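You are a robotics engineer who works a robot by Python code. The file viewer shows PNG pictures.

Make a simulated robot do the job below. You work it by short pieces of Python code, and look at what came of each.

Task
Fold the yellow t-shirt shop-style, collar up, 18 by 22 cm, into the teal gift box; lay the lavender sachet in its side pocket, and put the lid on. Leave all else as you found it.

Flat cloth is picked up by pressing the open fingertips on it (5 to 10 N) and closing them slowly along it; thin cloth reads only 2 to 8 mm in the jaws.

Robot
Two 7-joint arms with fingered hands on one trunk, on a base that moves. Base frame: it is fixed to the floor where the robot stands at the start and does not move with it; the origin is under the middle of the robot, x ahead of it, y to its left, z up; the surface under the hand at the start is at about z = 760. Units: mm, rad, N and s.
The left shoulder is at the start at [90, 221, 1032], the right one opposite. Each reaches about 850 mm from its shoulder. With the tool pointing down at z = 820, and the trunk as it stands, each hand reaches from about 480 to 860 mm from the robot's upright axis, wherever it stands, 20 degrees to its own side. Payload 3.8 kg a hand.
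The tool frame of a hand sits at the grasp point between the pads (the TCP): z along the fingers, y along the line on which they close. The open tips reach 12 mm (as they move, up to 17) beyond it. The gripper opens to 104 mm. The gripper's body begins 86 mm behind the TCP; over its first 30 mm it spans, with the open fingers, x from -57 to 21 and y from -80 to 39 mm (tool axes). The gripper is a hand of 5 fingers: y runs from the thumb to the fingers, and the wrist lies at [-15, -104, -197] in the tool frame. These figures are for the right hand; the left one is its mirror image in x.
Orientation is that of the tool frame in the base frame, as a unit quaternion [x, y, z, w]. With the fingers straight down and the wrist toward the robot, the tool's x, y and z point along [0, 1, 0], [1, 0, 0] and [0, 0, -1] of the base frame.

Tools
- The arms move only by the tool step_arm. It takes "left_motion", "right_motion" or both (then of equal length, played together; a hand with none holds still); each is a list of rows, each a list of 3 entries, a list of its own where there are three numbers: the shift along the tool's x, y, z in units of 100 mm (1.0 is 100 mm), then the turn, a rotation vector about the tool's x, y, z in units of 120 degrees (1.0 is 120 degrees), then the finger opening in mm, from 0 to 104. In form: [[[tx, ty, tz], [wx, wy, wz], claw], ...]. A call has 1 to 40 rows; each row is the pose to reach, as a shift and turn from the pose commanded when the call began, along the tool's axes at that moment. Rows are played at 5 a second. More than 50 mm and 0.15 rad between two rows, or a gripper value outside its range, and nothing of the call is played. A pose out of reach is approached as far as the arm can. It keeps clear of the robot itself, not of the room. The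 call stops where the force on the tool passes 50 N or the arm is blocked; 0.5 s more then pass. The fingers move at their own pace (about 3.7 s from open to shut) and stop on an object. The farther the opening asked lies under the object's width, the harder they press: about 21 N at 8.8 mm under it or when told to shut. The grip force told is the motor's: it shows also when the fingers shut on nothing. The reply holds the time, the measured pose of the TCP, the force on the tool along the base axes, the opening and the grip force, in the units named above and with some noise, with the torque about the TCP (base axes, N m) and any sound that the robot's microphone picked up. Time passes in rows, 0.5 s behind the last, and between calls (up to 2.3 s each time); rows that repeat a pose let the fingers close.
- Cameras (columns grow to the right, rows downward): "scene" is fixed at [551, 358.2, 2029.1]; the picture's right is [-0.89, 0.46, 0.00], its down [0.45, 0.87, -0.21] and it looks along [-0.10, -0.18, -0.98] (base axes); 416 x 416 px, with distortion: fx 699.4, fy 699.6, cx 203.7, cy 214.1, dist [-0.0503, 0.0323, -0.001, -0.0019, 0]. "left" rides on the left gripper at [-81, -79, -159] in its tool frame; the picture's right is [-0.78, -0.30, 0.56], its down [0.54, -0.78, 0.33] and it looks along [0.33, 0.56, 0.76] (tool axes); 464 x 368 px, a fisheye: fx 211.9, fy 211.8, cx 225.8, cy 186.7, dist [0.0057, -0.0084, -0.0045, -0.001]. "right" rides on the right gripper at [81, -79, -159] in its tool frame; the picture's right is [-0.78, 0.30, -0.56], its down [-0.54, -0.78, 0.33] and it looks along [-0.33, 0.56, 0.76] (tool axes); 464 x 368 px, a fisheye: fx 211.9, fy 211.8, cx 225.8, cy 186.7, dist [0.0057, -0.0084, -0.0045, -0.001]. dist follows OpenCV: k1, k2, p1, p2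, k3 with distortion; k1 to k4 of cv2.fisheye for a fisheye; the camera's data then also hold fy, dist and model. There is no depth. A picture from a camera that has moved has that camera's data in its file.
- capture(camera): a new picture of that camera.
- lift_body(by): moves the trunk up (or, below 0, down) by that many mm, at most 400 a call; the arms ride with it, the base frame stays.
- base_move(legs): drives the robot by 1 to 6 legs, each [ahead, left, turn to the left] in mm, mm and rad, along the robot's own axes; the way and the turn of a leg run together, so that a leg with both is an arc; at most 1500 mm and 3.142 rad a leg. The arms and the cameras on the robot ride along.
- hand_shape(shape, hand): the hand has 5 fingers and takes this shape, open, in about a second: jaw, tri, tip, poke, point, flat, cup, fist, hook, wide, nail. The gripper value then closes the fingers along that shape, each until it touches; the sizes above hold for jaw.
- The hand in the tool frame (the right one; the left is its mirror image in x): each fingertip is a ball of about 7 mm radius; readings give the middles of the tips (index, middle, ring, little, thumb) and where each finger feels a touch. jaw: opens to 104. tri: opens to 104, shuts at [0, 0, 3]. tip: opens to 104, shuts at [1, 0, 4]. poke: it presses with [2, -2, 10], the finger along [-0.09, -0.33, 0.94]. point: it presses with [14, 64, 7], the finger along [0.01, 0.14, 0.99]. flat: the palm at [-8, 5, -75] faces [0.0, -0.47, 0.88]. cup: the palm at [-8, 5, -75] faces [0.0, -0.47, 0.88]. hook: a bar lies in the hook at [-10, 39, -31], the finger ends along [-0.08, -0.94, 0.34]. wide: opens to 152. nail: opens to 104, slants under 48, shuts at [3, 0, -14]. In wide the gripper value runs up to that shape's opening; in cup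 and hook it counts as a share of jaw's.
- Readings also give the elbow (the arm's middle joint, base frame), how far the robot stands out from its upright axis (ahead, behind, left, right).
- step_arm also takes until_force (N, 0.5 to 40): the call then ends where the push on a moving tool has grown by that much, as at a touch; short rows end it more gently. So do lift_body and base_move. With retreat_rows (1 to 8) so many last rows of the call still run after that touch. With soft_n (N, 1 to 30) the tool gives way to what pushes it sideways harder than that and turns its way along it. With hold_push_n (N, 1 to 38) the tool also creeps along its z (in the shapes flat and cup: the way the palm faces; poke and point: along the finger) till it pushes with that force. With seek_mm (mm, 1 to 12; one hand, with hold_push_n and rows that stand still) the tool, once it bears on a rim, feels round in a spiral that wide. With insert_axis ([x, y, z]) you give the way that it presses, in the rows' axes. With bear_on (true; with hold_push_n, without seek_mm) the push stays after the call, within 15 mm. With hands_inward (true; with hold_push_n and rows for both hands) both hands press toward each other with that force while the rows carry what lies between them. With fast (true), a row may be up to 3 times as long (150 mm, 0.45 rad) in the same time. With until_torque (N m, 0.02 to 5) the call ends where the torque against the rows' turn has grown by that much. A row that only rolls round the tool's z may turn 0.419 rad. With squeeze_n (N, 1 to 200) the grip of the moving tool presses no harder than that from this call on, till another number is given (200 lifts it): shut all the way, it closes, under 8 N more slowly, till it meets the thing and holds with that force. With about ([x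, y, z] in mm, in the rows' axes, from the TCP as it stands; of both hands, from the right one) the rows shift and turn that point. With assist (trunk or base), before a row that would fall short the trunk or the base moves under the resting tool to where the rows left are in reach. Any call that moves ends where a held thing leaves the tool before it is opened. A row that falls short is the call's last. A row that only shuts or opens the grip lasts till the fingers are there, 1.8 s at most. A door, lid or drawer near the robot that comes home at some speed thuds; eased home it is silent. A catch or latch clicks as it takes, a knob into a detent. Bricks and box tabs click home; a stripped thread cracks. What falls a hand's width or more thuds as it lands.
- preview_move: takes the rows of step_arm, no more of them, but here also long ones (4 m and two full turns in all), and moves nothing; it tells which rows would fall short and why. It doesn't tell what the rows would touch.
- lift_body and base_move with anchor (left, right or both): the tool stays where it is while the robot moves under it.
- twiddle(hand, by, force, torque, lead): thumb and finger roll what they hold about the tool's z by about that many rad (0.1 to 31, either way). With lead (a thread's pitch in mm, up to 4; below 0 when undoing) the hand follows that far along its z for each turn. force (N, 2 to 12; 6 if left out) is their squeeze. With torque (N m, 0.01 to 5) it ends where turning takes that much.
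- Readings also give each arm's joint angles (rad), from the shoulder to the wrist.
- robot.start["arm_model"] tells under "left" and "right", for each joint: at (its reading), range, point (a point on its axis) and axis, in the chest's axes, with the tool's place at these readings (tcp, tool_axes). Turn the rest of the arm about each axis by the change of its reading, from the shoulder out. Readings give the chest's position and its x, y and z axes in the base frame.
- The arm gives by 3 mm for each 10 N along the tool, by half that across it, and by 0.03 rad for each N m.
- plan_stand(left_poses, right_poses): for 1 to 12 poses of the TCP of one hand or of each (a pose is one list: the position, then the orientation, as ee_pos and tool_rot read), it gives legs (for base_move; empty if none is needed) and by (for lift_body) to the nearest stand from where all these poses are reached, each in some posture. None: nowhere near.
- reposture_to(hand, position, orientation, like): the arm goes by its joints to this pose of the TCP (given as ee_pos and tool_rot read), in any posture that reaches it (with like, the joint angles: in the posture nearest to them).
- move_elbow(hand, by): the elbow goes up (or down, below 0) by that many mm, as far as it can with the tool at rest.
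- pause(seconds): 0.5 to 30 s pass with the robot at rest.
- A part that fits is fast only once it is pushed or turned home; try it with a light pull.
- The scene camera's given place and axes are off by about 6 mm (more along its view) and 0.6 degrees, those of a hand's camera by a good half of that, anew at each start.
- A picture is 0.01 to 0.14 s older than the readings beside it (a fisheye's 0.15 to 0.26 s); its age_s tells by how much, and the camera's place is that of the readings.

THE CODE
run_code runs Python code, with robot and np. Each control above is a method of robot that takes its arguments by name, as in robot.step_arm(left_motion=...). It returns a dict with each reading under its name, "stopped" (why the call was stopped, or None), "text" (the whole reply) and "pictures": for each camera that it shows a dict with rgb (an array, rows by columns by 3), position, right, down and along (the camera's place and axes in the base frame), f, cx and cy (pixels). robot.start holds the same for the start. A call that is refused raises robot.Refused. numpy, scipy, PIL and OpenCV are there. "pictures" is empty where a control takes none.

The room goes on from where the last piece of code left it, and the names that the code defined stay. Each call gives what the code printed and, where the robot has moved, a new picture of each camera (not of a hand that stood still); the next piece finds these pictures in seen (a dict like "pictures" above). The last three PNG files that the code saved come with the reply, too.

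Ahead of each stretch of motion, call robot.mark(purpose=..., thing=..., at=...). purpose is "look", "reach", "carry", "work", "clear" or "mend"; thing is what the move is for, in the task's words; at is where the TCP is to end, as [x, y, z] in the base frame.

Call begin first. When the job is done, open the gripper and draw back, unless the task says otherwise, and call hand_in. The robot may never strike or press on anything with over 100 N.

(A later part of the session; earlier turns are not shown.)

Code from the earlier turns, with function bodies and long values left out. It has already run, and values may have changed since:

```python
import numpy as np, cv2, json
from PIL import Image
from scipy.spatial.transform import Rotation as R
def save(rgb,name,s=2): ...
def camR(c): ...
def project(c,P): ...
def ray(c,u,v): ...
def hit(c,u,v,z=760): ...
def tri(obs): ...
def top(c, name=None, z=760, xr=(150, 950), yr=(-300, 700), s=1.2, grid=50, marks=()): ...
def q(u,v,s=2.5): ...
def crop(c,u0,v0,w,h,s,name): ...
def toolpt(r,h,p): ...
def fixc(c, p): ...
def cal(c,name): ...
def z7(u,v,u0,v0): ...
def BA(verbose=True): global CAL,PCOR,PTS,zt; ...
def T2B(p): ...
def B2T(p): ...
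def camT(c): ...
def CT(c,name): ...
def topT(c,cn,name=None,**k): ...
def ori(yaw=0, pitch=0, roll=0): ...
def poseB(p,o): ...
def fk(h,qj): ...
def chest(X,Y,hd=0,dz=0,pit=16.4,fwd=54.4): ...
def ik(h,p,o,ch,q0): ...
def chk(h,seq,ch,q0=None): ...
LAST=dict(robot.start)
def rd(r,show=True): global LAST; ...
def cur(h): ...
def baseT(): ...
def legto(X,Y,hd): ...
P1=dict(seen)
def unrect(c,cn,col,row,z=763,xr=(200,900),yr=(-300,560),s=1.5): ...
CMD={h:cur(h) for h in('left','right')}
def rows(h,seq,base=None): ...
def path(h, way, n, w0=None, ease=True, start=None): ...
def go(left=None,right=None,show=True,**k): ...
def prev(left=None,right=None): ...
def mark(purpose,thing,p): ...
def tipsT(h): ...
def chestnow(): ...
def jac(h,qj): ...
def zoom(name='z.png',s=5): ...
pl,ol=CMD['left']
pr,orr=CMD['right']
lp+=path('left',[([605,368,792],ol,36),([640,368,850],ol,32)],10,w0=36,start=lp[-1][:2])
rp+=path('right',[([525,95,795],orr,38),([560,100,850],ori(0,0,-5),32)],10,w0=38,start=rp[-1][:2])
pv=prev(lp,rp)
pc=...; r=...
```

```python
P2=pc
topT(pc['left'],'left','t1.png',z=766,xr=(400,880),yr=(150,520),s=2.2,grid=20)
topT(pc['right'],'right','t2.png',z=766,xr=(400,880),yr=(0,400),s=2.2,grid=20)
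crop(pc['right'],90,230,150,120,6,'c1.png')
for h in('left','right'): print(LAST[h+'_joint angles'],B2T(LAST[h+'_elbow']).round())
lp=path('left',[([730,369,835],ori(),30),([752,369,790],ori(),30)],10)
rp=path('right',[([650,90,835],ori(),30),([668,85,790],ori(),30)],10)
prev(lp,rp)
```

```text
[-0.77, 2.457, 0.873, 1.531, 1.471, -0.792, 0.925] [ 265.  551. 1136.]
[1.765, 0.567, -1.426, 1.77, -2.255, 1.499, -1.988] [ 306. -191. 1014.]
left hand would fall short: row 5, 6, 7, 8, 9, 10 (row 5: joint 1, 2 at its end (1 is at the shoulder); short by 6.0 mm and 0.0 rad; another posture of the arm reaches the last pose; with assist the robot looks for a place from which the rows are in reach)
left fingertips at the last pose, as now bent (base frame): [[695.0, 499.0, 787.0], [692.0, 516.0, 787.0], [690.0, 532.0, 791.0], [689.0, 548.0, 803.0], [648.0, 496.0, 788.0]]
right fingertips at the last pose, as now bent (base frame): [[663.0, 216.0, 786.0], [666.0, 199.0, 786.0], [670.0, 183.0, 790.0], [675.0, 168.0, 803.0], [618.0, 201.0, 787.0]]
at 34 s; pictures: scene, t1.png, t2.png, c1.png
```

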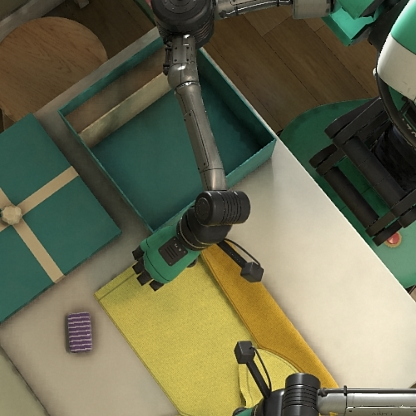

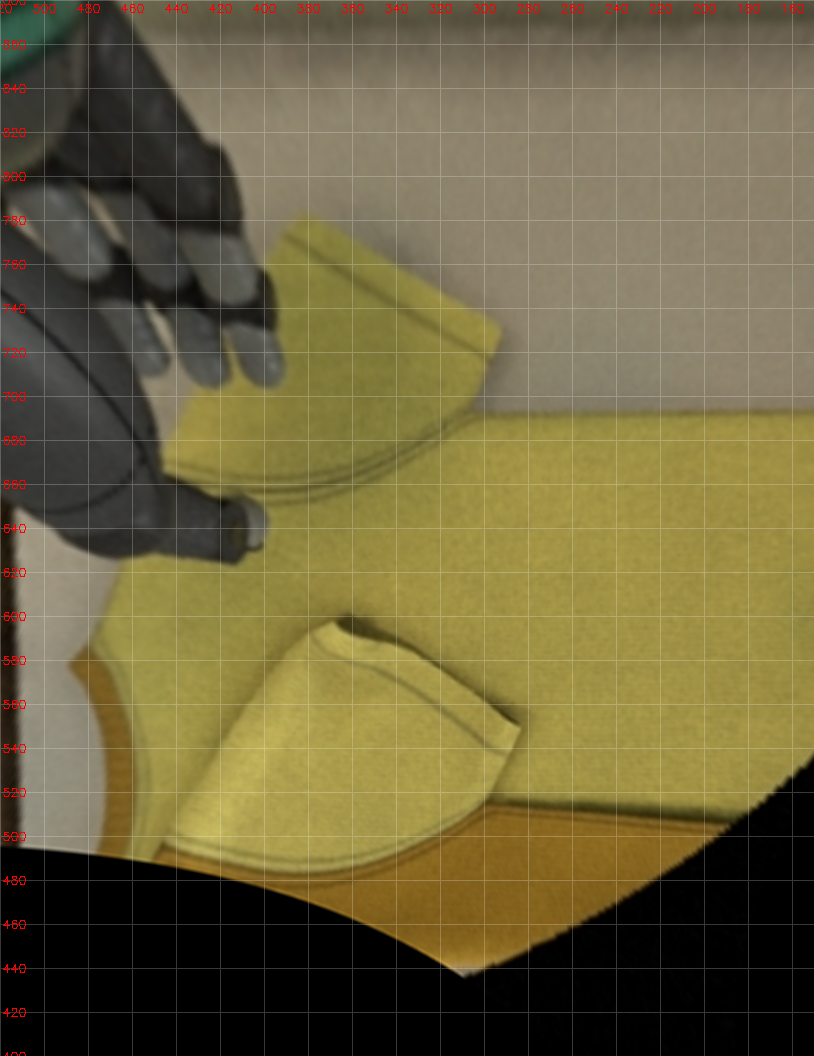

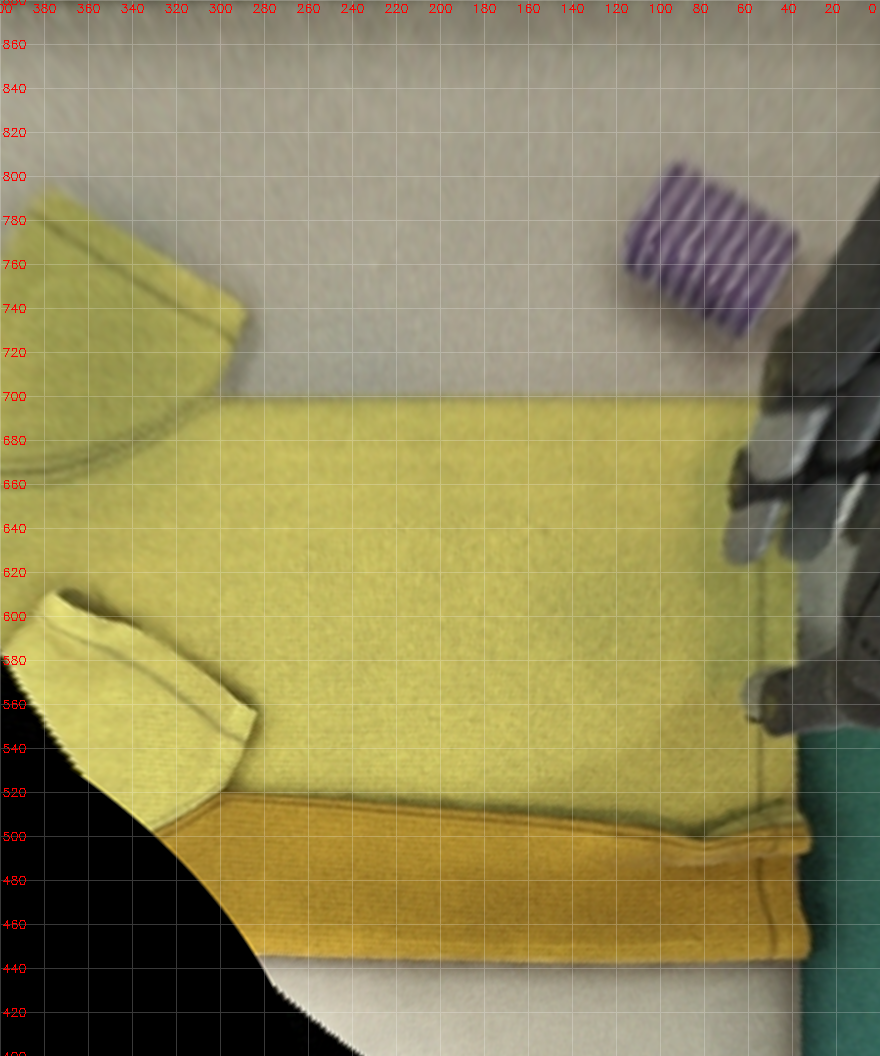

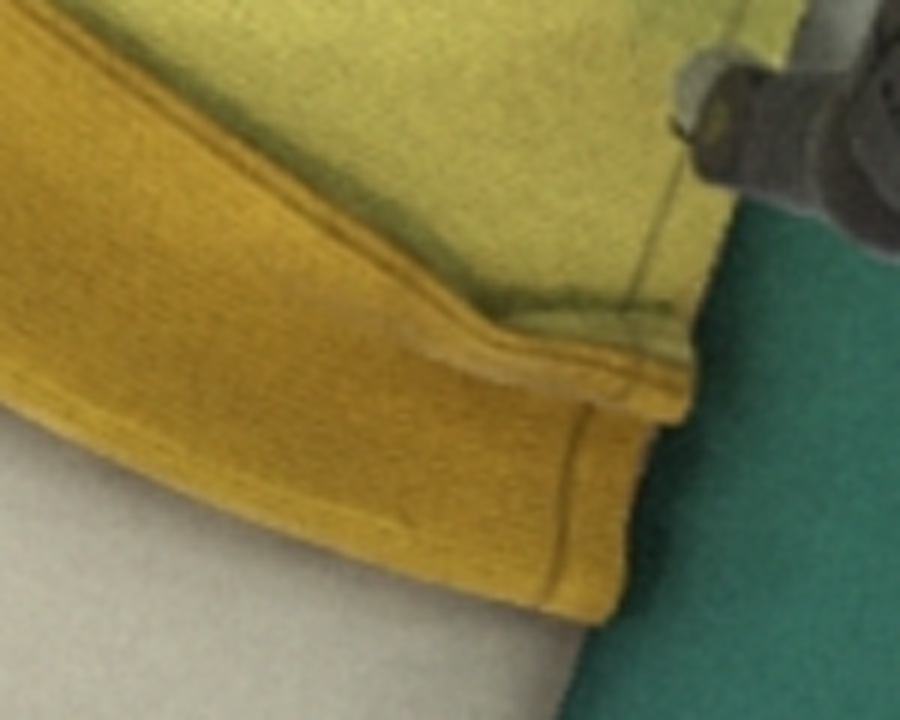

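```python
ch=chestnow(); q0=np.array(LAST['left_joint angles'])
def simlin(h,q0,q1,n=8):
    for s in np.linspace(0,1,n+1):
        x=q0+(q1-q0)*s; P,Rm,pts,_=fk(h,x); o=R.from_matrix(ch[1]@Rm)
        print('  ',round(s,2),(ch[1]@P+ch[0]).round(),'z',o.apply([0,0,1]).round(2),'elb',(ch[1]@pts[3]+ch[0]).round())
for tgt in ([720,372,860],[640,368,860]):
  for seed in ([1.5,0.3,-0.7,0.9,0.6,-1.3,0.4],[2.4,0.6,-2.2,1.2,1.3,-0.9,0.8]):
    q1,e,mg,pts=ik('left',tgt,ori(),ch,np.array(seed)); print(tgt,q1.round(2),e,mg); simlin('left',q0,q1,6)
# same branch with the elbow low
for seed in ([-0.5,2.3,2.0,1.2,0.3,-1.3,0.4],[0.9,0.3,0.5,1.2,-0.3,-1.5,0.1]):
    q1,e,mg,pts=ik('left',[720,372,860],ori(),ch,np.array(seed)); print(q1.round(2),e,mg,pts[3].round()); simlin('left',q0,q1,6)
```

```text
[720, 372, 860] [ 1.53  0.42 -0.81  1.02  0.73 -1.3   0.38] 8.931226306009796e-05 0.7053912557670754
   0.0 [639. 368. 851.] z [-0. -0. -1.] elb [ 265.  551. 1136.]
   0.17 [625. 648. 958.] z [ 0.14  0.16 -0.98] elb [ 169.  625. 1149.]
   0.33 [526. 826. 943.] z [ 0.13  0.14 -0.98] elb [  94.  668. 1092.]
   0.5 [482. 856. 830.] z [ 0.08 -0.04 -1.  ] elb [ 80. 674. 999.]
   0.67 [542. 751. 734.] z [ 0.01 -0.22 -0.98] elb [137. 641. 924.]
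   0.83 [649. 568. 745.] z [-0.06 -0.23 -0.97] elb [232. 574. 909.]
   1.0 [720. 372. 860.] z [ 0. -0. -1.] elb [314. 483. 966.]
[720, 372, 860] [ 1.96  0.55 -1.69  1.02  1.35 -1.    0.57] 0.000118201951644827 0.8766954607343826
   0.0 [639. 368. 851.] z [-0. -0. -1.] elb [ 265.  551. 1136.]
   0.17 [613. 659. 942.] z [ 0.12  0.1  -0.99] elb [ 164.  623. 1157.]
   0.33 [514. 819. 901.] z [ 0.14 -0.02 -0.99] elb [  87.  667. 1102.]
   0.5 [493. 804. 777.] z [ 0.12 -0.27 -0.96] elb [  83.  675. 1012.]
   0.67 [569. 662. 705.] z [ 0.03 -0.44 -0.9 ] elb [152. 646. 953.]
   0.83 [660. 490. 742.] z [-0.08 -0.36 -0.93] elb [248. 588. 970.]
   1.0 [720. 372. 860.] z [ 0.  0. -1.] elb [ 310.  510. 1057.]
[640, 368, 860] [ 1.47  0.71 -0.95  1.52  0.85 -1.38  0.64] 0.00019650522244590754 0.6247513560514915
   0.0 [639. 368. 851.] z [-0. -0. -1.] elb [ 265.  551. 1136.]
   0.17 [618. 603. 932.] z [ 0.09  0.15 -0.98] elb [ 178.  617. 1156.]
   0.33 [538. 748. 927.] z [ 0.06  0.13 -0.99] elb [ 103.  660. 1116.]
   0.5 [496. 773. 851.] z [ 0.02 -0.02 -1.  ] elb [  76.  676. 1038.]
   0.67 [527. 688. 783.] z [-0.03 -0.16 -0.99] elb [110. 662. 964.]
   0.83 [595. 536. 786.] z [-0.07 -0.17 -0.98] elb [188. 620. 932.]
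   1.0 [640. 368. 860.] z [ 0. -0. -1.] elb [273. 556. 960.]
[640, 368, 860] [ 2.01  0.81 -1.72  1.52  1.21 -1.07  0.84] 8.639783813295608e-05 0.8488670494853809
   0.0 [639. 368. 851.] z [-0. -0. -1.] elb [ 265.  551. 1136.]
   0.17 [611. 620. 936.] z [ 0.1   0.12 -0.99] elb [ 168.  616. 1167.]
   0.33 [526. 759. 917.] z [ 0.11  0.03 -0.99] elb [  89.  660. 1126.]
   0.5 [500. 751. 827.] z [ 0.1  -0.19 -0.98] elb [  71.  676. 1048.]
   0.67 [551. 630. 771.] z [ 0.04 -0.35 -0.94] elb [120. 665. 990.]
   0.83 [609. 474. 792.] z [-0.05 -0.3  -0.95] elb [204. 628. 993.]
   1.0 [640. 368. 860.] z [-0. -0. -1.] elb [ 268.  574. 1064.]
[-1.14  2.56  1.37  1.09  1.37 -0.94  0.62] 6.987441686549617 0.010000000000000231 [ 304.  521. 1066.]
   0.0 [639. 368. 851.] z [-0. -0. -1.] elb [ 265.  551. 1136.]
   0.17 [656. 364. 858.] z [ 0.02  0.01 -1.  ] elb [ 274.  545. 1126.]
   0.33 [671. 361. 863.] z [ 0.03  0.01 -1.  ] elb [ 281.  540. 1115.]
   0.5 [685. 361. 867.] z [ 0.04  0.01 -1.  ] elb [ 288.  535. 1103.]
   0.67 [697. 363. 867.] z [ 0.04  0.01 -1.  ] elb [ 294.  530. 1091.]
   0.83 [707. 367. 865.] z [ 0.03 -0.   -1.  ] elb [ 300.  526. 1079.]
   1.0 [715. 374. 860.] z [ 0.02 -0.01 -1.  ] elb [ 304.  521. 1066.]
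[ 1.36  0.09 -0.14  1.02  0.14 -1.44  0.07] 0.00025140818740312243 0.49592240916139274 [316. 407. 921.]
   0.0 [639. 368. 851.] z [-0. -0. -1.] elb [ 265.  551. 1136.]
   0.17 [630. 657. 982.] z [ 0.2   0.21 -0.96] elb [ 164.  632. 1138.]
   0.33 [519. 856. 977.] z [ 0.18  0.26 -0.95] elb [  86.  673. 1066.]
   0.5 [458. 905. 851.] z [ 0.09  0.11 -0.99] elb [ 75. 667. 959.]
   0.67 [516. 805. 731.] z [ 0.01 -0.09 -1.  ] elb [139. 613. 875.]
   0.83 [638. 606. 728.] z [-0.05 -0.15 -0.99] elb [239. 521. 860.]
   1.0 [720. 372. 860.] z [ 0. -0. -1.] elb [316. 407. 921.]
at 34 s; pictures: none, as the robot has not moved
```

```python
def chk2(h,seq,ch,q0):
    qq=np.array(q0); E=[];M=[];Q=[]
    for p,o in seq:
        qq,e,mg,pts=ik(h,p,o,ch,qq); E.append(round(e)); M.append(round(mg,2)); Q.append(qq.round(1).tolist())
    return E,M,Q,qq
qL=LAST['left_joint angles']; qR=LAST['right_joint angles']
farL=[([700,372,840],ori()),([750,372,772],ori()),([620,372,885],ori()),([495,372,790],ori()),([430,372,850],ori())]
farR=[([668,85,775],ori()),([620,85,812],ori()),([585,85,792],ori()),([520,100,850],ori())]
for X,Y,hd in [(-46,160,-15),(-30,160,-15),(-30,60,0),(-10,60,0),(-30,100,-12),(-30,160,-25)]:
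    c=chest(X,Y,hd); a=chk2('left',farL,c,qL); b=chk2('right',farR,c,qR)
    print((X,Y,hd),'L',a[0],a[1],a[2][1],a[2][4],'R',b[0],b[1])
```

```text
(-46, 160, -15) L [0, 0, 0, 0, 18] [np.float64(0.39), np.float64(0.21), np.float64(0.62), np.float64(0.16), np.float64(0.01)] [-0.9, 2.4, 0.7, 1.2, 1.6, -0.6, 0.7] [-1.1, 1.3, 1.5, 2.5, 1.1, -1.3, 1.0] R [0, 0, 0, 0] [np.float64(0.3), np.float64(0.49), np.float64(0.57), np.float64(0.67)]
(-30, 160, -15) L [0, 0, 0, 0, 28] [np.float64(0.43), np.float64(0.25), np.float64(0.58), np.float64(0.1), np.float64(0.01)] [-0.9, 2.3, 0.6, 1.3, 1.6, -0.6, 0.8] [-1.1, 1.3, 1.5, 2.5, 1.2, -1.3, 1.0] R [0, 0, 0, 0] [np.float64(0.37), np.float64(0.53), np.float64(0.61), np.float64(0.7)]
(-30, 60, 0) L [0, 8, 0, 0, 0] [np.float64(0.17), np.float64(0.01), np.float64(0.4), np.float64(0.36), np.float64(0.12)] [-1.1, 2.6, 1.0, 0.9, 1.8, -0.6, 0.3] [-0.3, 1.4, 0.7, 2.4, 1.1, -1.3, 0.7] R [0, 0, 0, 0] [np.float64(0.58), np.float64(0.68), np.float64(0.72), np.float64(0.67)]
(-10, 60, 0) L [0, 0, 0, 0, 0] [np.float64(0.22), np.float64(0.03), np.float64(0.45), np.float64(0.28), np.float64(0.05)] [-1.1, 2.5, 0.9, 1.0, 1.8, -0.6, 0.4] [-0.3, 1.3, 0.7, 2.5, 1.1, -1.3, 0.7] R [0, 0, 0, 0] [np.float64(0.62), np.float64(0.71), np.float64(0.73), np.float64(0.63)]
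(-30, 100, -12) L [0, 0, 0, 0, 12] [np.float64(0.44), np.float64(0.25), np.float64(0.66), np.float64(0.18), np.float64(0.01)] [-0.9, 2.3, 0.6, 1.2, 1.7, -0.5, 0.6] [-1.1, 1.2, 1.5, 2.5, 1.2, -1.2, 0.8] R [0, 0, 0, 0] [np.float64(0.3), np.float64(0.45), np.float64(0.52), np.float64(0.58)]
(-30, 160, -25) L [0, 0, 0, 0, 44] [np.float64(0.79), np.float64(0.54), np.float64(0.47), np.float64(0.01), np.float64(0.01)] [-0.6, 2.0, 0.4, 1.4, 1.4, -0.6, 0.9] [-1.1, 1.0, 1.6, 2.5, 1.3, -1.3, 0.8] R [6, 0, 0, 0] [np.float64(0.01), np.float64(0.23), np.float64(0.33), np.float64(0.45)]
at 34 s; pictures: none, as the robot has not moved
```

```python
mark('reach','yellow t-shirt, far sleeve and hem',[746,368,785])
r=rd(robot.base_move(legs=[legto(-40,150,-14)],anchor='both')); print(baseT())
for h in('left','right'): CMD[h]=cur(h); print(LAST[h+'_joint angles'],B2T(LAST[h+'_elbow']).round())
oR=ori(0,2.2,-9)
lp=path('left',[([725,368,825],ori(),28),([746,368,783],ori(),28)],9)
rp=path('right',[([652,90,828],oR,26),([672,89,789],oR,26)],9)
pv=prev(lp,rp)
if 'every row is in reach' in pv['text'] and r['stopped'] is None:
    r=go(lp,rp)
    pc=r['pictures']; pc={k:robot.capture(camera=k)['pictures'][k] for k in('left','right')}
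    a=topT(pc['left'],'left',z=762,xr=(660,840),yr=(270,460),s=3.5,grid=20,marks=tipsT('left'))
    b=topT(pc['right'],'right',z=768,xr=(600,780),yr=(10,200),s=3.5,grid=20,marks=tipsT('right'))
    Image.fromarray(np.hstack([a,b])).save('a.png')
    print(tipsT('left').round(1),tipsT('right').round(1))
    for h in('left','right'): print(LAST[h+'_joint angles'],B2T(LAST[h+'_elbow']).round())
```

```text
t 36.3 stopped: None
  left [641.3 363.7 851.1] ypr [-0.5 -0.2  0. ] F [-0.3  0.1  0.1] w 31.5 gf 0.1
  right [559.1  96.5 850.4] ypr [-0.6  0.1 -5. ] F [ 0.2 -0.   0. ] w 33.2 gf 0.1
(np.float64(-35.9820271441843), np.float64(151.30083847287557), np.float64(-14.381521447863433))
[-0.52, 1.97, 0.698, 1.792, 1.295, -0.925, 0.934] [ 276.  572. 1107.]
[1.796, 0.168, -1.459, 1.503, -2.246, 1.431, -2.068] [ 274. -174. 1019.]
every row is in reach
left fingertips at the last pose, as now bent (base frame): [[689.0, 497.0, 779.0], [686.0, 514.0, 779.0], [684.0, 530.0, 783.0], [683.0, 546.0, 795.0], [642.0, 494.0, 780.0]]
right fingertips at the last pose, as now bent (base frame): [[666.0, 220.0, 785.0], [669.0, 204.0, 788.0], [673.0, 189.0, 794.0], [677.0, 175.0, 809.0], [621.0, 206.0, 785.0]]
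t 38.9 stopped: None
  left [746.  367.9 783. ] ypr [-0.  -0.1 -0.2] F [-0.1 -0.2 -0.1] w 27.6 gf 0.0
  right [672.   89.1 789.1] ypr [-0.   2.  -8.9] F [-0.3  0.2  0. ] w 25.9 gf 0.1
  > left joints allow a turn about the tool's z of: [0.873, -1.047]
  > right joints allow a turn about the tool's z of: [0.349, -0.349]
[[766.7 362.1 778.8]
 [767.4 379.1 779.1]
 [767.2 395.8 782.3]
 [769.9 410.6 794.6]
 [723.8 367.7 780. ]] [[691.6  93.7 784.5]
 [692.   77.6 787.7]
 [692.7  62.4 794.2]
 [693.8  49.2 808. ]
 [651.   88.9 785.9]]
[-0.909, 2.295, 0.77, 1.23, 1.557, -0.648, 0.733] [ 351.  494. 1090.]
[1.74, -0.164, -1.538, 0.766, -2.271, 1.107, -2.354] [ 287.  -78. 1001.]
at 39 s; pictures: scene, right, left, a.png
```

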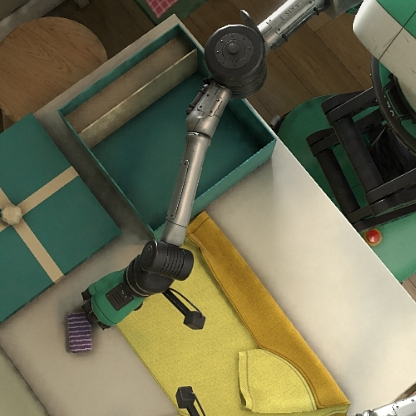

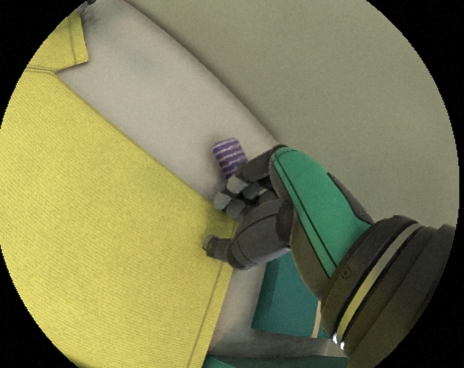

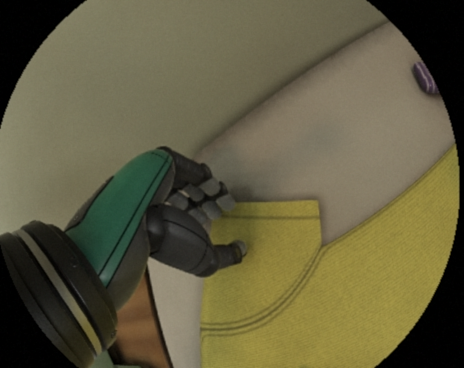

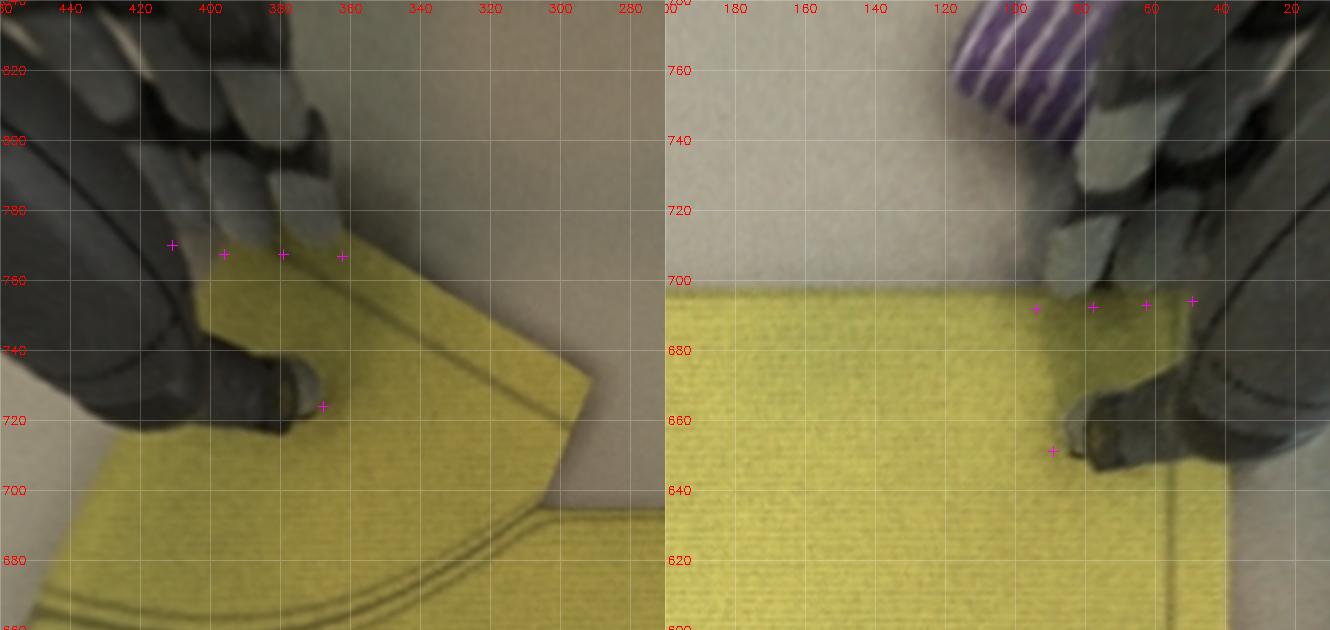

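```python
pl,ol=CMD['left']; pr,orr=CMD['right']
mark('work','yellow t-shirt, pinch the far side',[736,368,772])
ws=[27]*7+[23,19,15,11,6,0,0]; dx=[0]*7+[2,4,6,8,10,10,10]
dz=[3,5]+[5]*12
r=go([(pl-[d,0,z],ol,w+(1 if i<7 else 0)) for i,(w,d,z) in enumerate(zip(ws,dx,dz))],[(pr-[d+1,-1,z],orr,w-(1 if i<7 else 0)) for i,(w,d,z) in enumerate(zip(ws,dx,dz))],hold_push_n=7)
for h in('left','right'): print(r[h+'_fingertips'],B2T(r[h+'_torque']).round(2))
zoom()
topT(robot.capture(camera='scene')['pictures']['scene'],'scene','t2.png',z=768,xr=(400,830),yr=(0,520),s=2)
```

```text
t 42.4 stopped: stopped in row 14 (left hand): the held thing left the tool; the commanded pose is now the measured one
  left [738.  365.8 770.6] ypr [-0.   0.7 -0.5] F [ 0.6 -0.   3.3] w 0.0 gf 0.0
  right [662.4  88.7 778.8] ypr [-0.1  2.9 -8.8] F [-0.4 -0.2  3. ] w 7.0 gf 20.8
  > left joints allow a turn about the tool's z of: [1.047, -1.047]
  > right joints allow a turn about the tool's z of: [0.524, -0.524]
  > stopped in row 14 (left hand): the held thing left the tool; the commanded pose is now the measured one
[[-6.7, 8.7, 4.3], [11.6, 5.9, 3.8], [27.7, 1.8, -0.1], [42.3, 2.7, -12.1], [0.3, -3.6, 1.8]] [-0.04 -0.03 -0.01]
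[[6.4, 10.8, 3.3], [-11.0, 7.0, 2.3], [-27.5, 6.4, -0.3], [-43.0, 8.3, -12.2], [2.5, -1.4, -1.7]] [-0.02 -0.03 -0.01]
at 44 s; pictures: scene, right, left, z.png, t2.png
```

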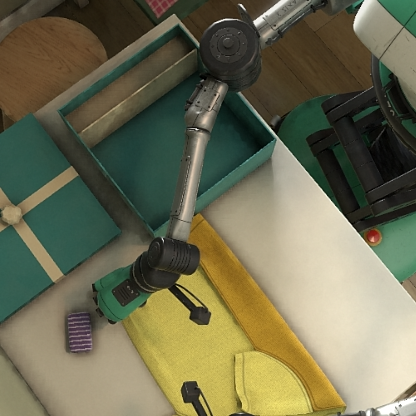

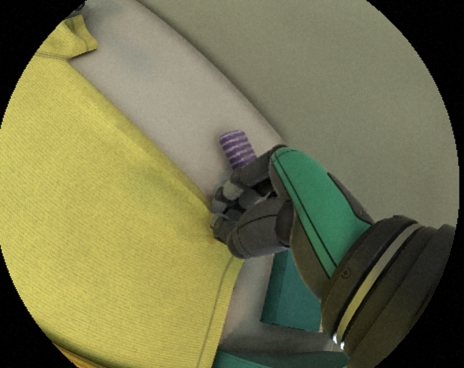

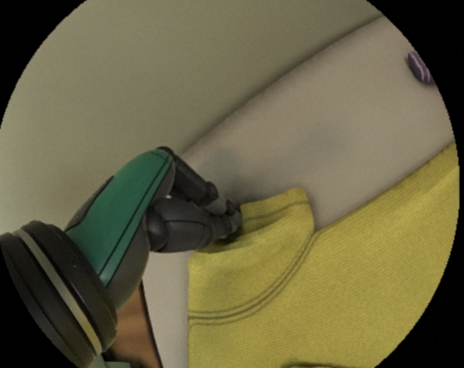

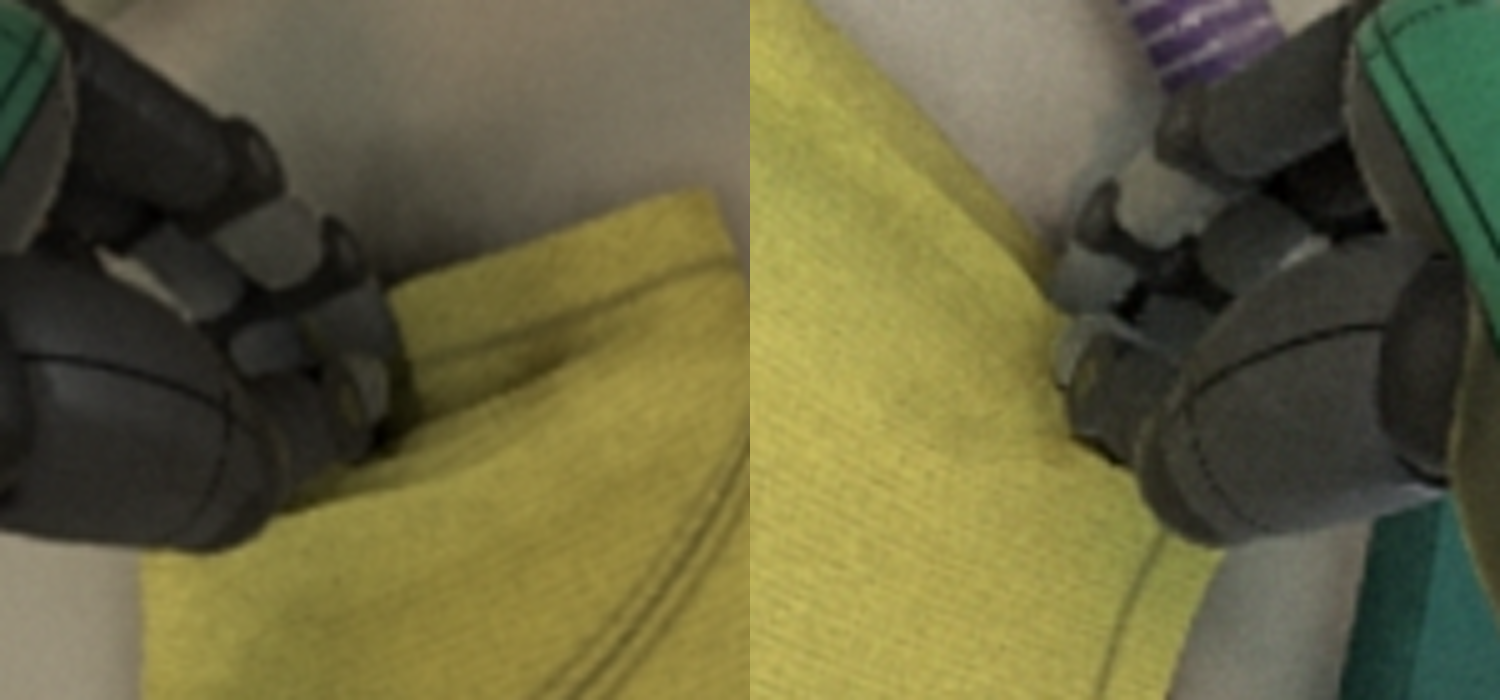

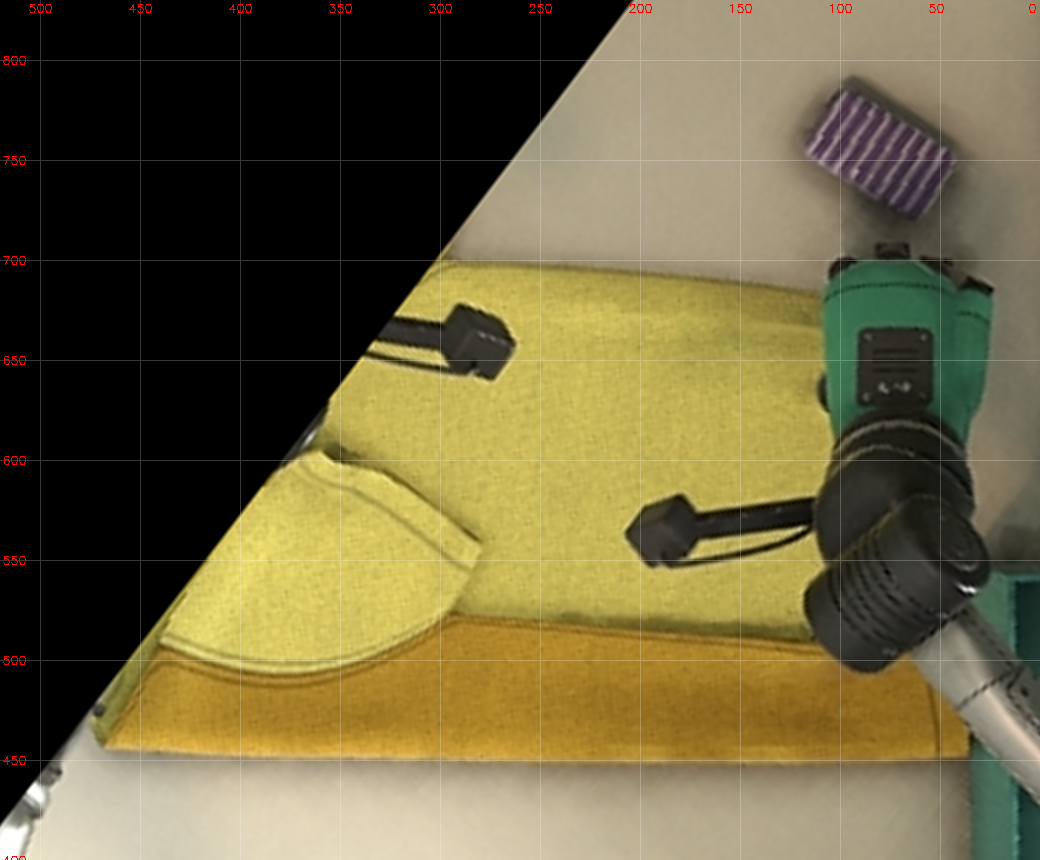

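```python
pl,ol=CMD['left']
mark('mend','yellow t-shirt, far sleeve',[730,368,796])
lp=[([738,366,779],ori(),0),([737,367,790],ori(),8),([735,368,796],ori(),16),([732,369,797],ori(),24),([730,370,797],ori(),32),([729,370,797],ori(),38),([729,370,797],ori(),38)]
r=go(lp)
c=robot.capture(camera='left')['pictures']['left']
topT(c,'left','a.png',z=764,xr=(640,820),yr=(270,460),s=4,grid=20,marks=tipsT('left'))
crop(c,150,150,200,190,5,'b.png'); print(tipsT('left').round(1))
```

```text
t 46.4 stopped: None
  left [728.4 370.8 795. ] ypr [-0.  -0.1  0.2] F [-0.1 -0.2  0.4] w 36.0 gf 0.1
  right [662.6  88.6 779.1] ypr [-0.1  2.8 -8.7] F [-0.3 -0.5  4. ] w 5.2 gf 21.3
  > left joints allow a turn about the tool's z of: [1.047, -1.222]
[[754.7 365.6 790.3]
 [754.4 381.6 791.2]
 [755.3 398.3 795.6]
 [756.2 413.7 807.3]
 [701.1 371.4 791.6]]
at 46 s; pictures: scene, left, a.png, b.png
```

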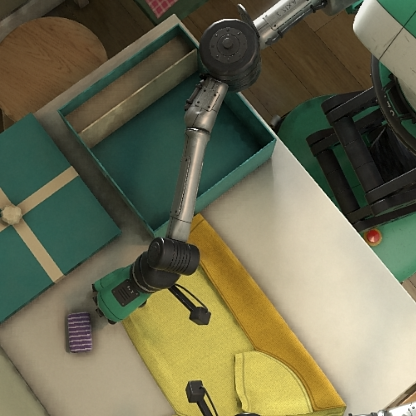

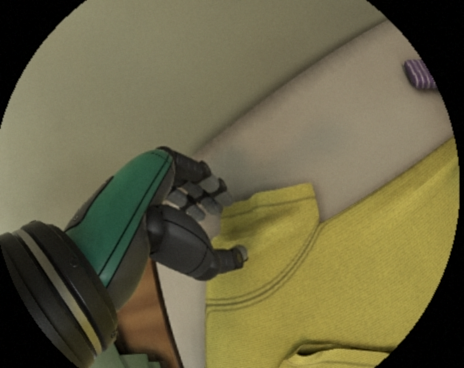

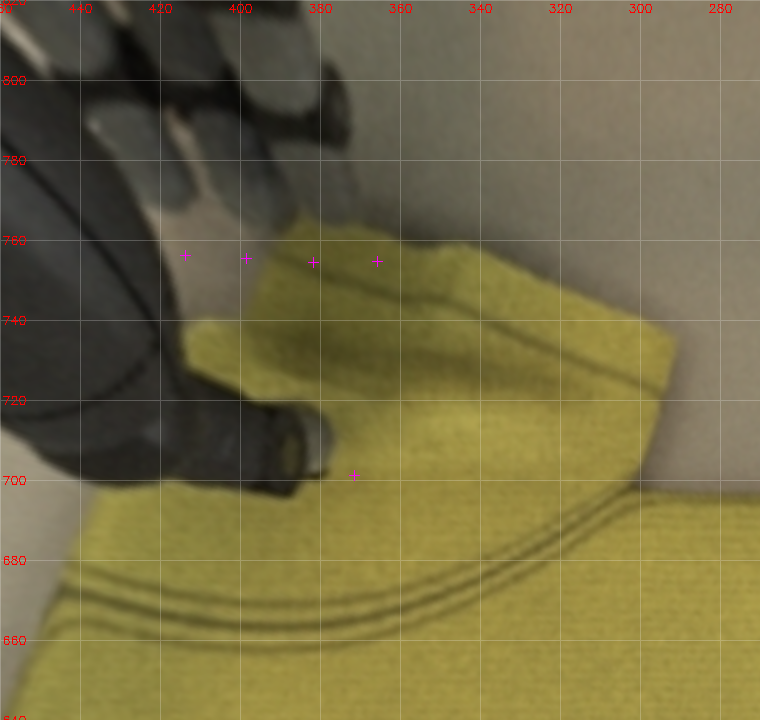

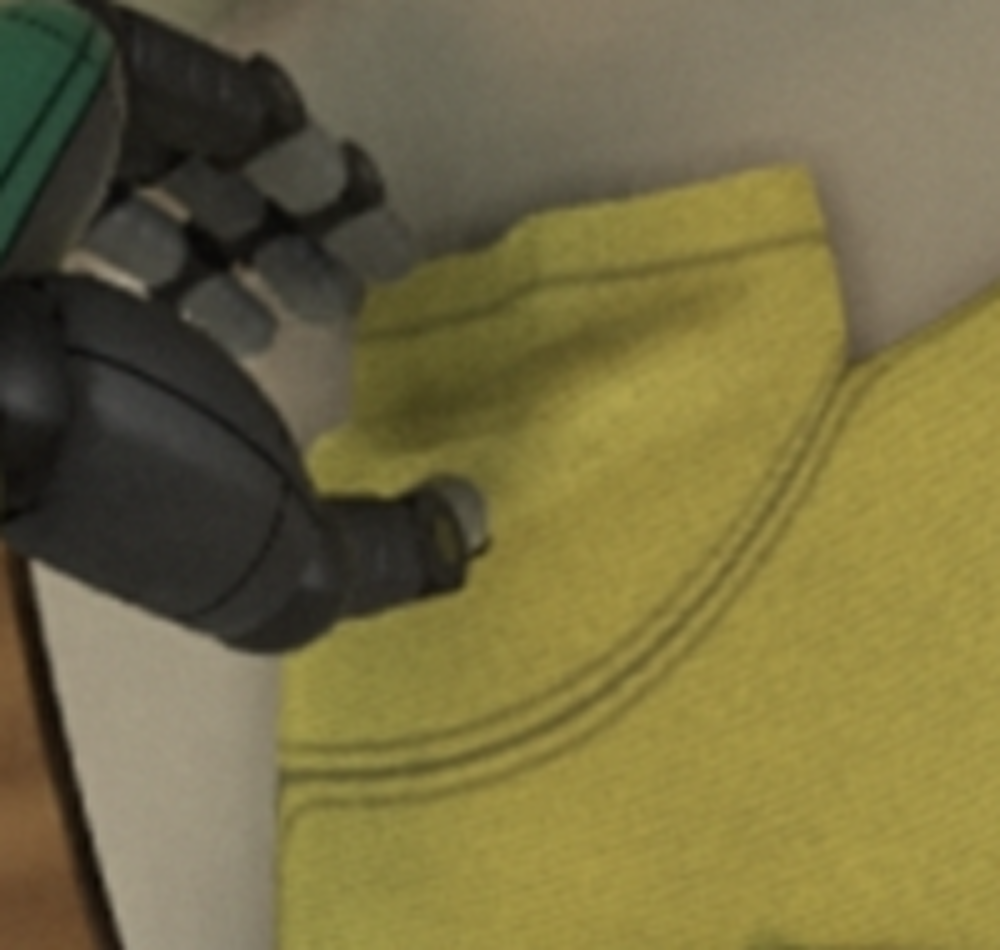

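```python
oL=ori(0,2.2,0)
mark('mend','yellow t-shirt, far sleeve',[731,372,772])
r=go(path('left',[([731,372,777],oL,38)],4,w0=38))
r=go([(*CMD['left'],38)]*6,hold_push_n=8)
print(B2T(r['left_torque']).round(3),tipsT('left').round(1))
c=robot.capture(camera='left')['pictures']['left']; crop(c,150,150,200,190,5,'b.png');
```

```text
t 47.6 stopped: None
  left [729.9 372.8 774.3] ypr [-0.1  1.6  0.2] F [-0.2 -0.1 -0.3] w 36.0 gf 0.0
  right [662.7  88.6 779.1] ypr [-0.1  2.8 -8.7] F [-0.4 -0.3  4.1] w 5.2 gf 20.7
  > left joints allow a turn about the tool's z of: [0.175, -1.222]
t 49.1 stopped: None
  left [730.1 371.8 770.8] ypr [-0.1  1.6  0.1] F [-1.1  1.   7.8] w 37.4 gf 0.2
  right [662.1  88.6 779.2] ypr [-0.1  2.9 -8.8] F [ 0.7 -0.4  3.3] w 5.2 gf 21.1
  > left joints allow a turn about the tool's z of: [0.175, -1.222]
[ 0.054  0.234 -0.02 ] [[756.5 366.6 766.9]
 [756.2 382.6 767.7]
 [756.9 399.3 772.2]
 [757.5 414.7 783.8]
 [702.7 372.6 767.5]]
at 49 s; pictures: scene, left, b.png
```

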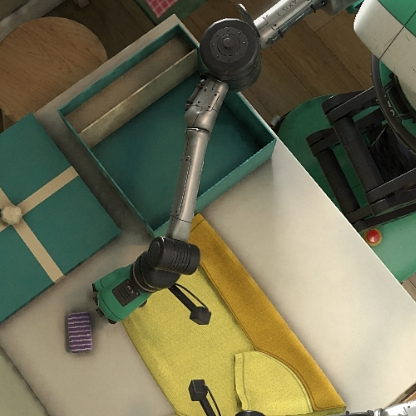

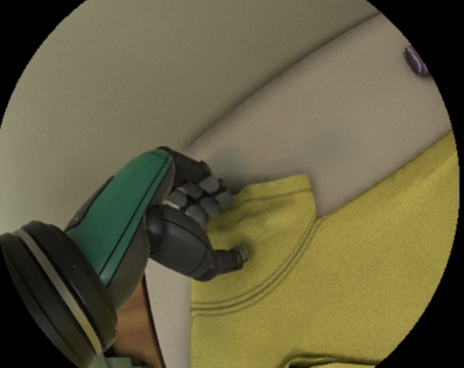

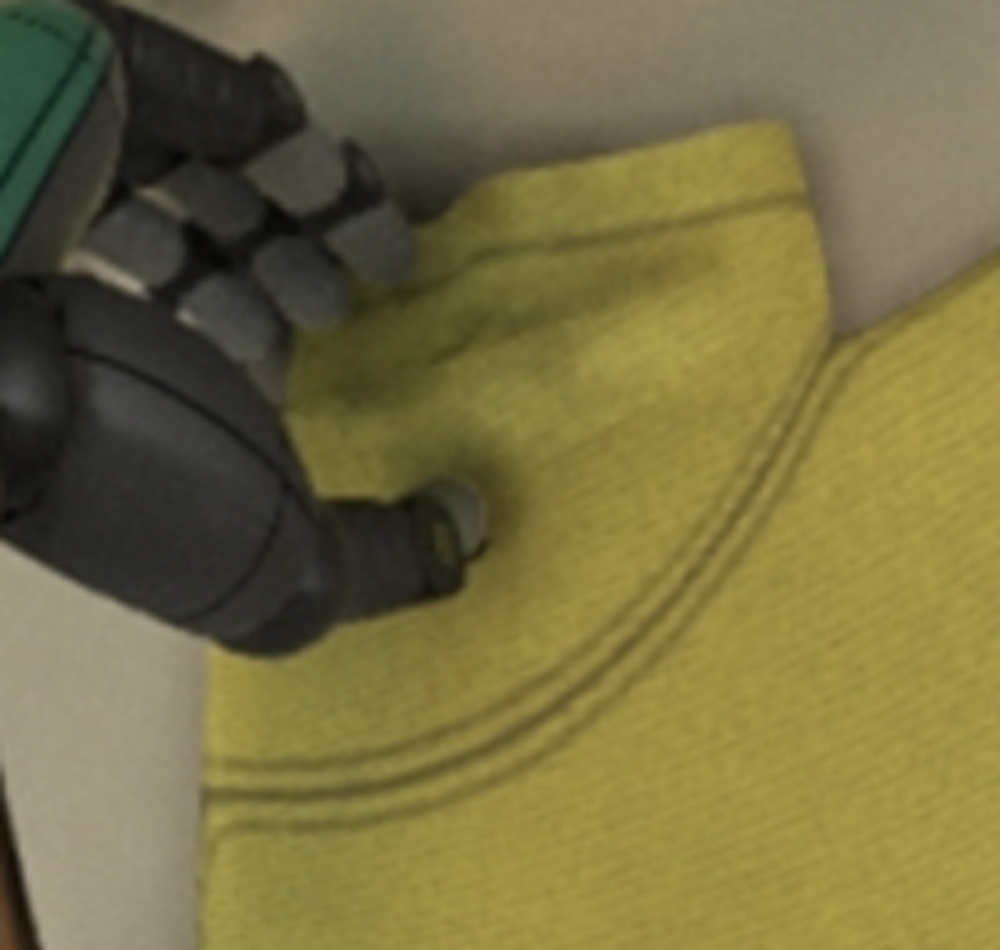

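```python
pl,ol=CMD['left']; o2=R.from_euler('y',1.0,degrees=True)*ol
ws=[38,38,34,30,26,22,18,14,10,6,0,0]; dx=[0,0,1,2,3,4,5,6,7,8,8,8]
r=go([(pl-[d,0,0],o2,w) for w,d in zip(ws,dx)],hold_push_n=8)
print(B2T(r['left_torque']).round(3),r['left_fingertips'])
c=robot.capture(camera='left')['pictures']['left']; crop(c,150,150,200,190,5,'b.png')
topT(robot.capture(camera='scene')['pictures']['scene'],'scene','t2.png',z=768,xr=(400,830),yr=(0,520),s=2);
```

```text
t 52.9 stopped: None
  left [724.3 372.8 769.2] ypr [-0.   1.5 -0.2] F [1.5 1.  8.9] w 10.1 gf 21.0
  right [662.1  88.7 779.2] ypr [-0.1  2.9 -8.8] F [ 0.4 -0.6  2.9] w 5.2 gf 21.1
  > left joints allow a turn about the tool's z of: [0.175, -1.222]
[-0.053 -0.122  0.03 ] [[-6.2, 11.3, 2.4], [9.7, 10.9, 2.8], [26.9, 7.2, -0.8], [43.3, 8.6, -12.3], [-0.6, -3.2, 0.0]]
at 53 s; pictures: scene, left, b.png, t2.png
```

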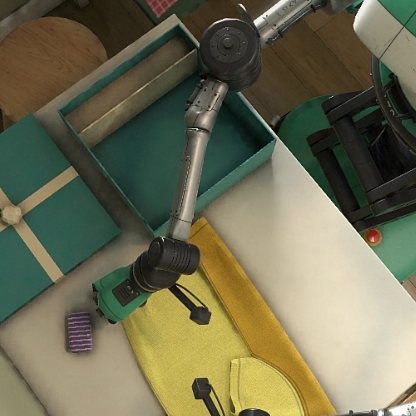

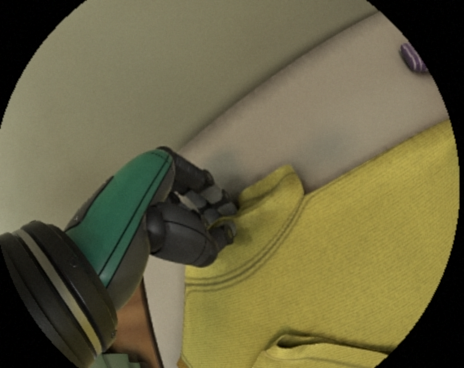

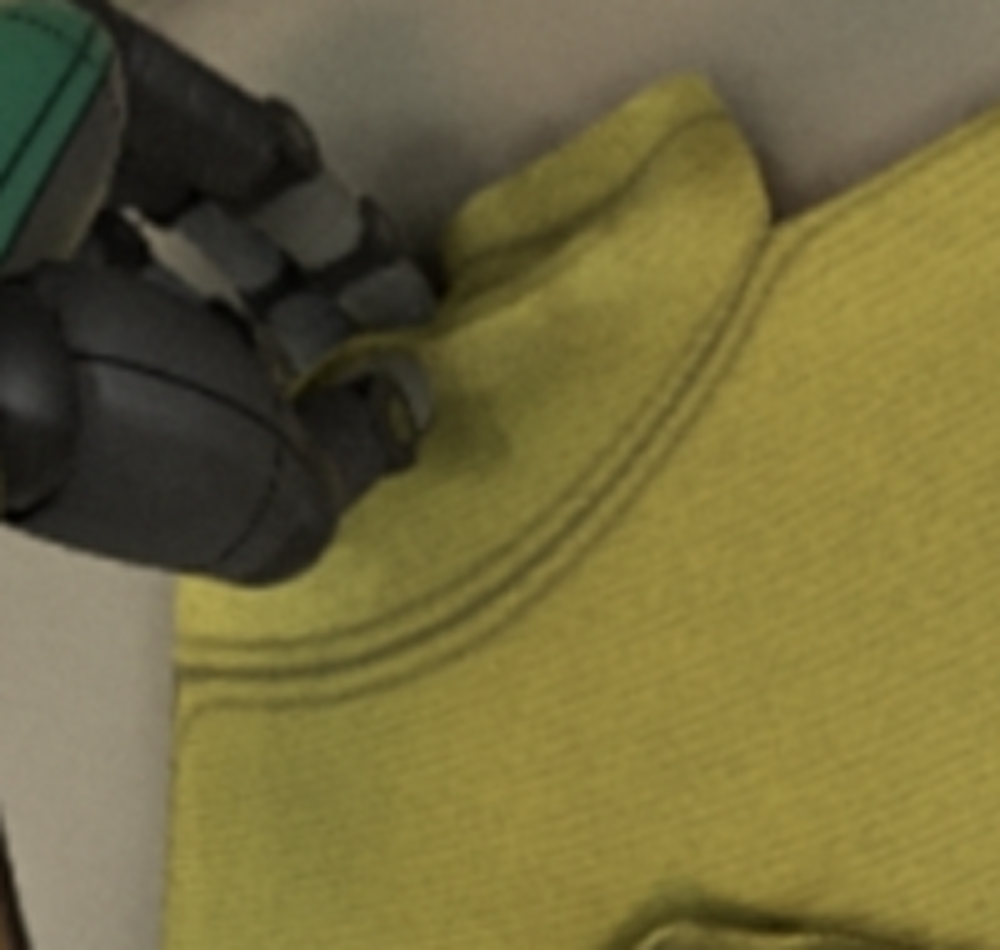

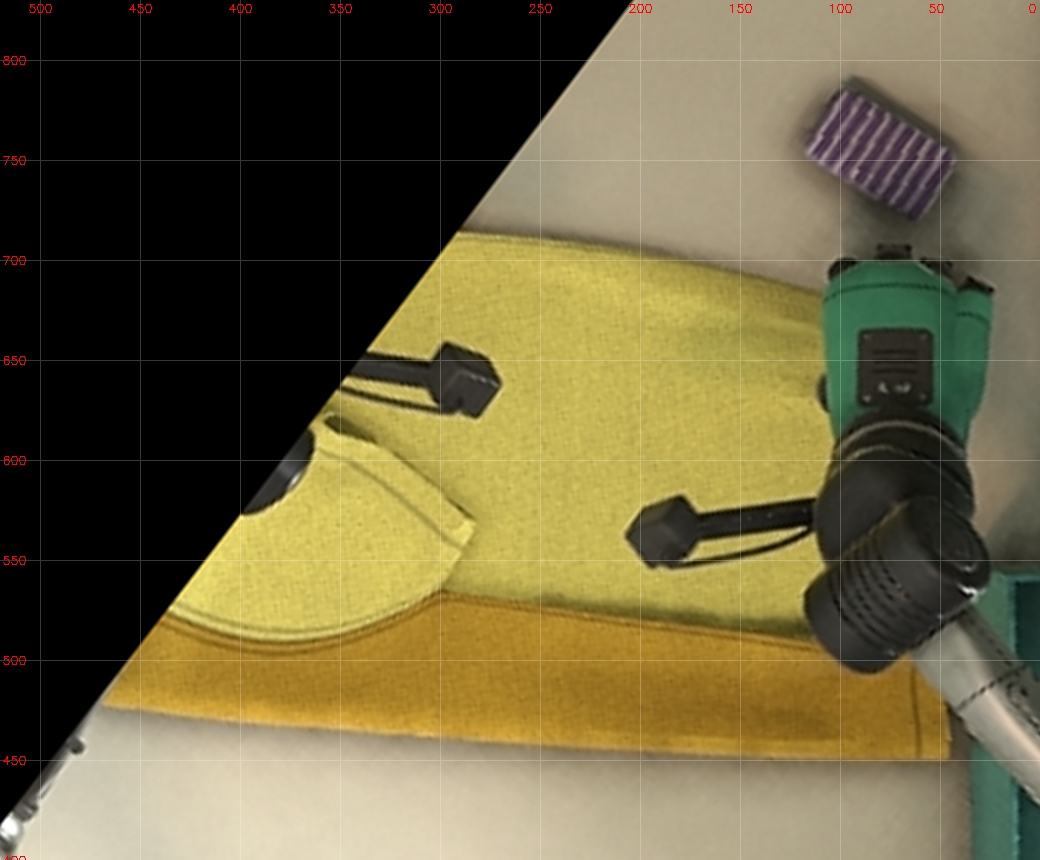

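```python
pl,ol=CMD['left']; pr,orr=CMD['right']
oL=ori(2,3,0); oR=ori(2,3,-9)
lp=path('left',[([720,373,790],oL,0),([692,375,830],oL,0),([648,377,845],oL,0),([604,379,826],oL,0),([582,380,797],oL,0)],18,w0=0)
rp=path('right',[([660,89,790],oR,0),([648,90,806],oR,0),([628,91,814],oR,0),([606,92,808],oR,0),([594,93,797],oR,0)],18,w0=0)
pv=prev(lp,rp)
if 'every row is in reach' in pv['text']:
    mark('work','yellow t-shirt, fold the far side in',[582,380,797])
    r=go(lp,rp)
    pc={k:robot.capture(camera=k)['pictures'][k] for k in('scene','left','right')}
    topT(pc['scene'],'scene','t2.png',z=770,xr=(400,750),yr=(0,520),s=2)
    topT(pc['left'],'left','t1.png',z=768,xr=(400,750),yr=(0,520),s=2)
    topT(pc['right'],'right','t3.png',z=772,xr=(400,750),yr=(0,520),s=2)
    for h in('left','right'): print(LAST[h+'_joint angles'],B2T(LAST[h+'_elbow']).round())
```

```text
every row is in reach
left fingertips at the last pose, as now bent (base frame): [[513.0, 475.0, 790.0], [509.0, 492.0, 791.0], [502.0, 508.0, 793.0], [500.0, 523.0, 805.0], [498.0, 479.0, 793.0]]
right fingertips at the last pose, as now bent (base frame): [[577.0, 210.0, 791.0], [576.0, 190.0, 795.0], [577.0, 175.0, 800.0], [581.0, 162.0, 815.0], [566.0, 202.0, 796.0]]
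t 57.0 stopped: None
  left [580.2 379.3 793.2] ypr [1.8 2.5 0.4] F [ 0.1 -0.2  0.4] w 1.8 gf 21.1
  right [594.2  92.8 795.5] ypr [ 1.7  2.9 -8.9] F [-0.2  0.4  0.2] w 1.8 gf 21.1
  > left joints allow a turn about the tool's z of: [3.491, -2.443]
  > right joints allow a turn about the tool's z of: [1.047, -0.698]
[-0.417, 1.733, 0.504, 2.072, 0.941, -0.96, 1.148] [ 233.  608. 1063.]
[1.759, 0.101, -1.585, 1.353, -2.335, 1.276, -2.098] [ 278. -155. 1005.]
at 57 s; pictures: scene, right, left, t2.png, t1.png, t3.png
```

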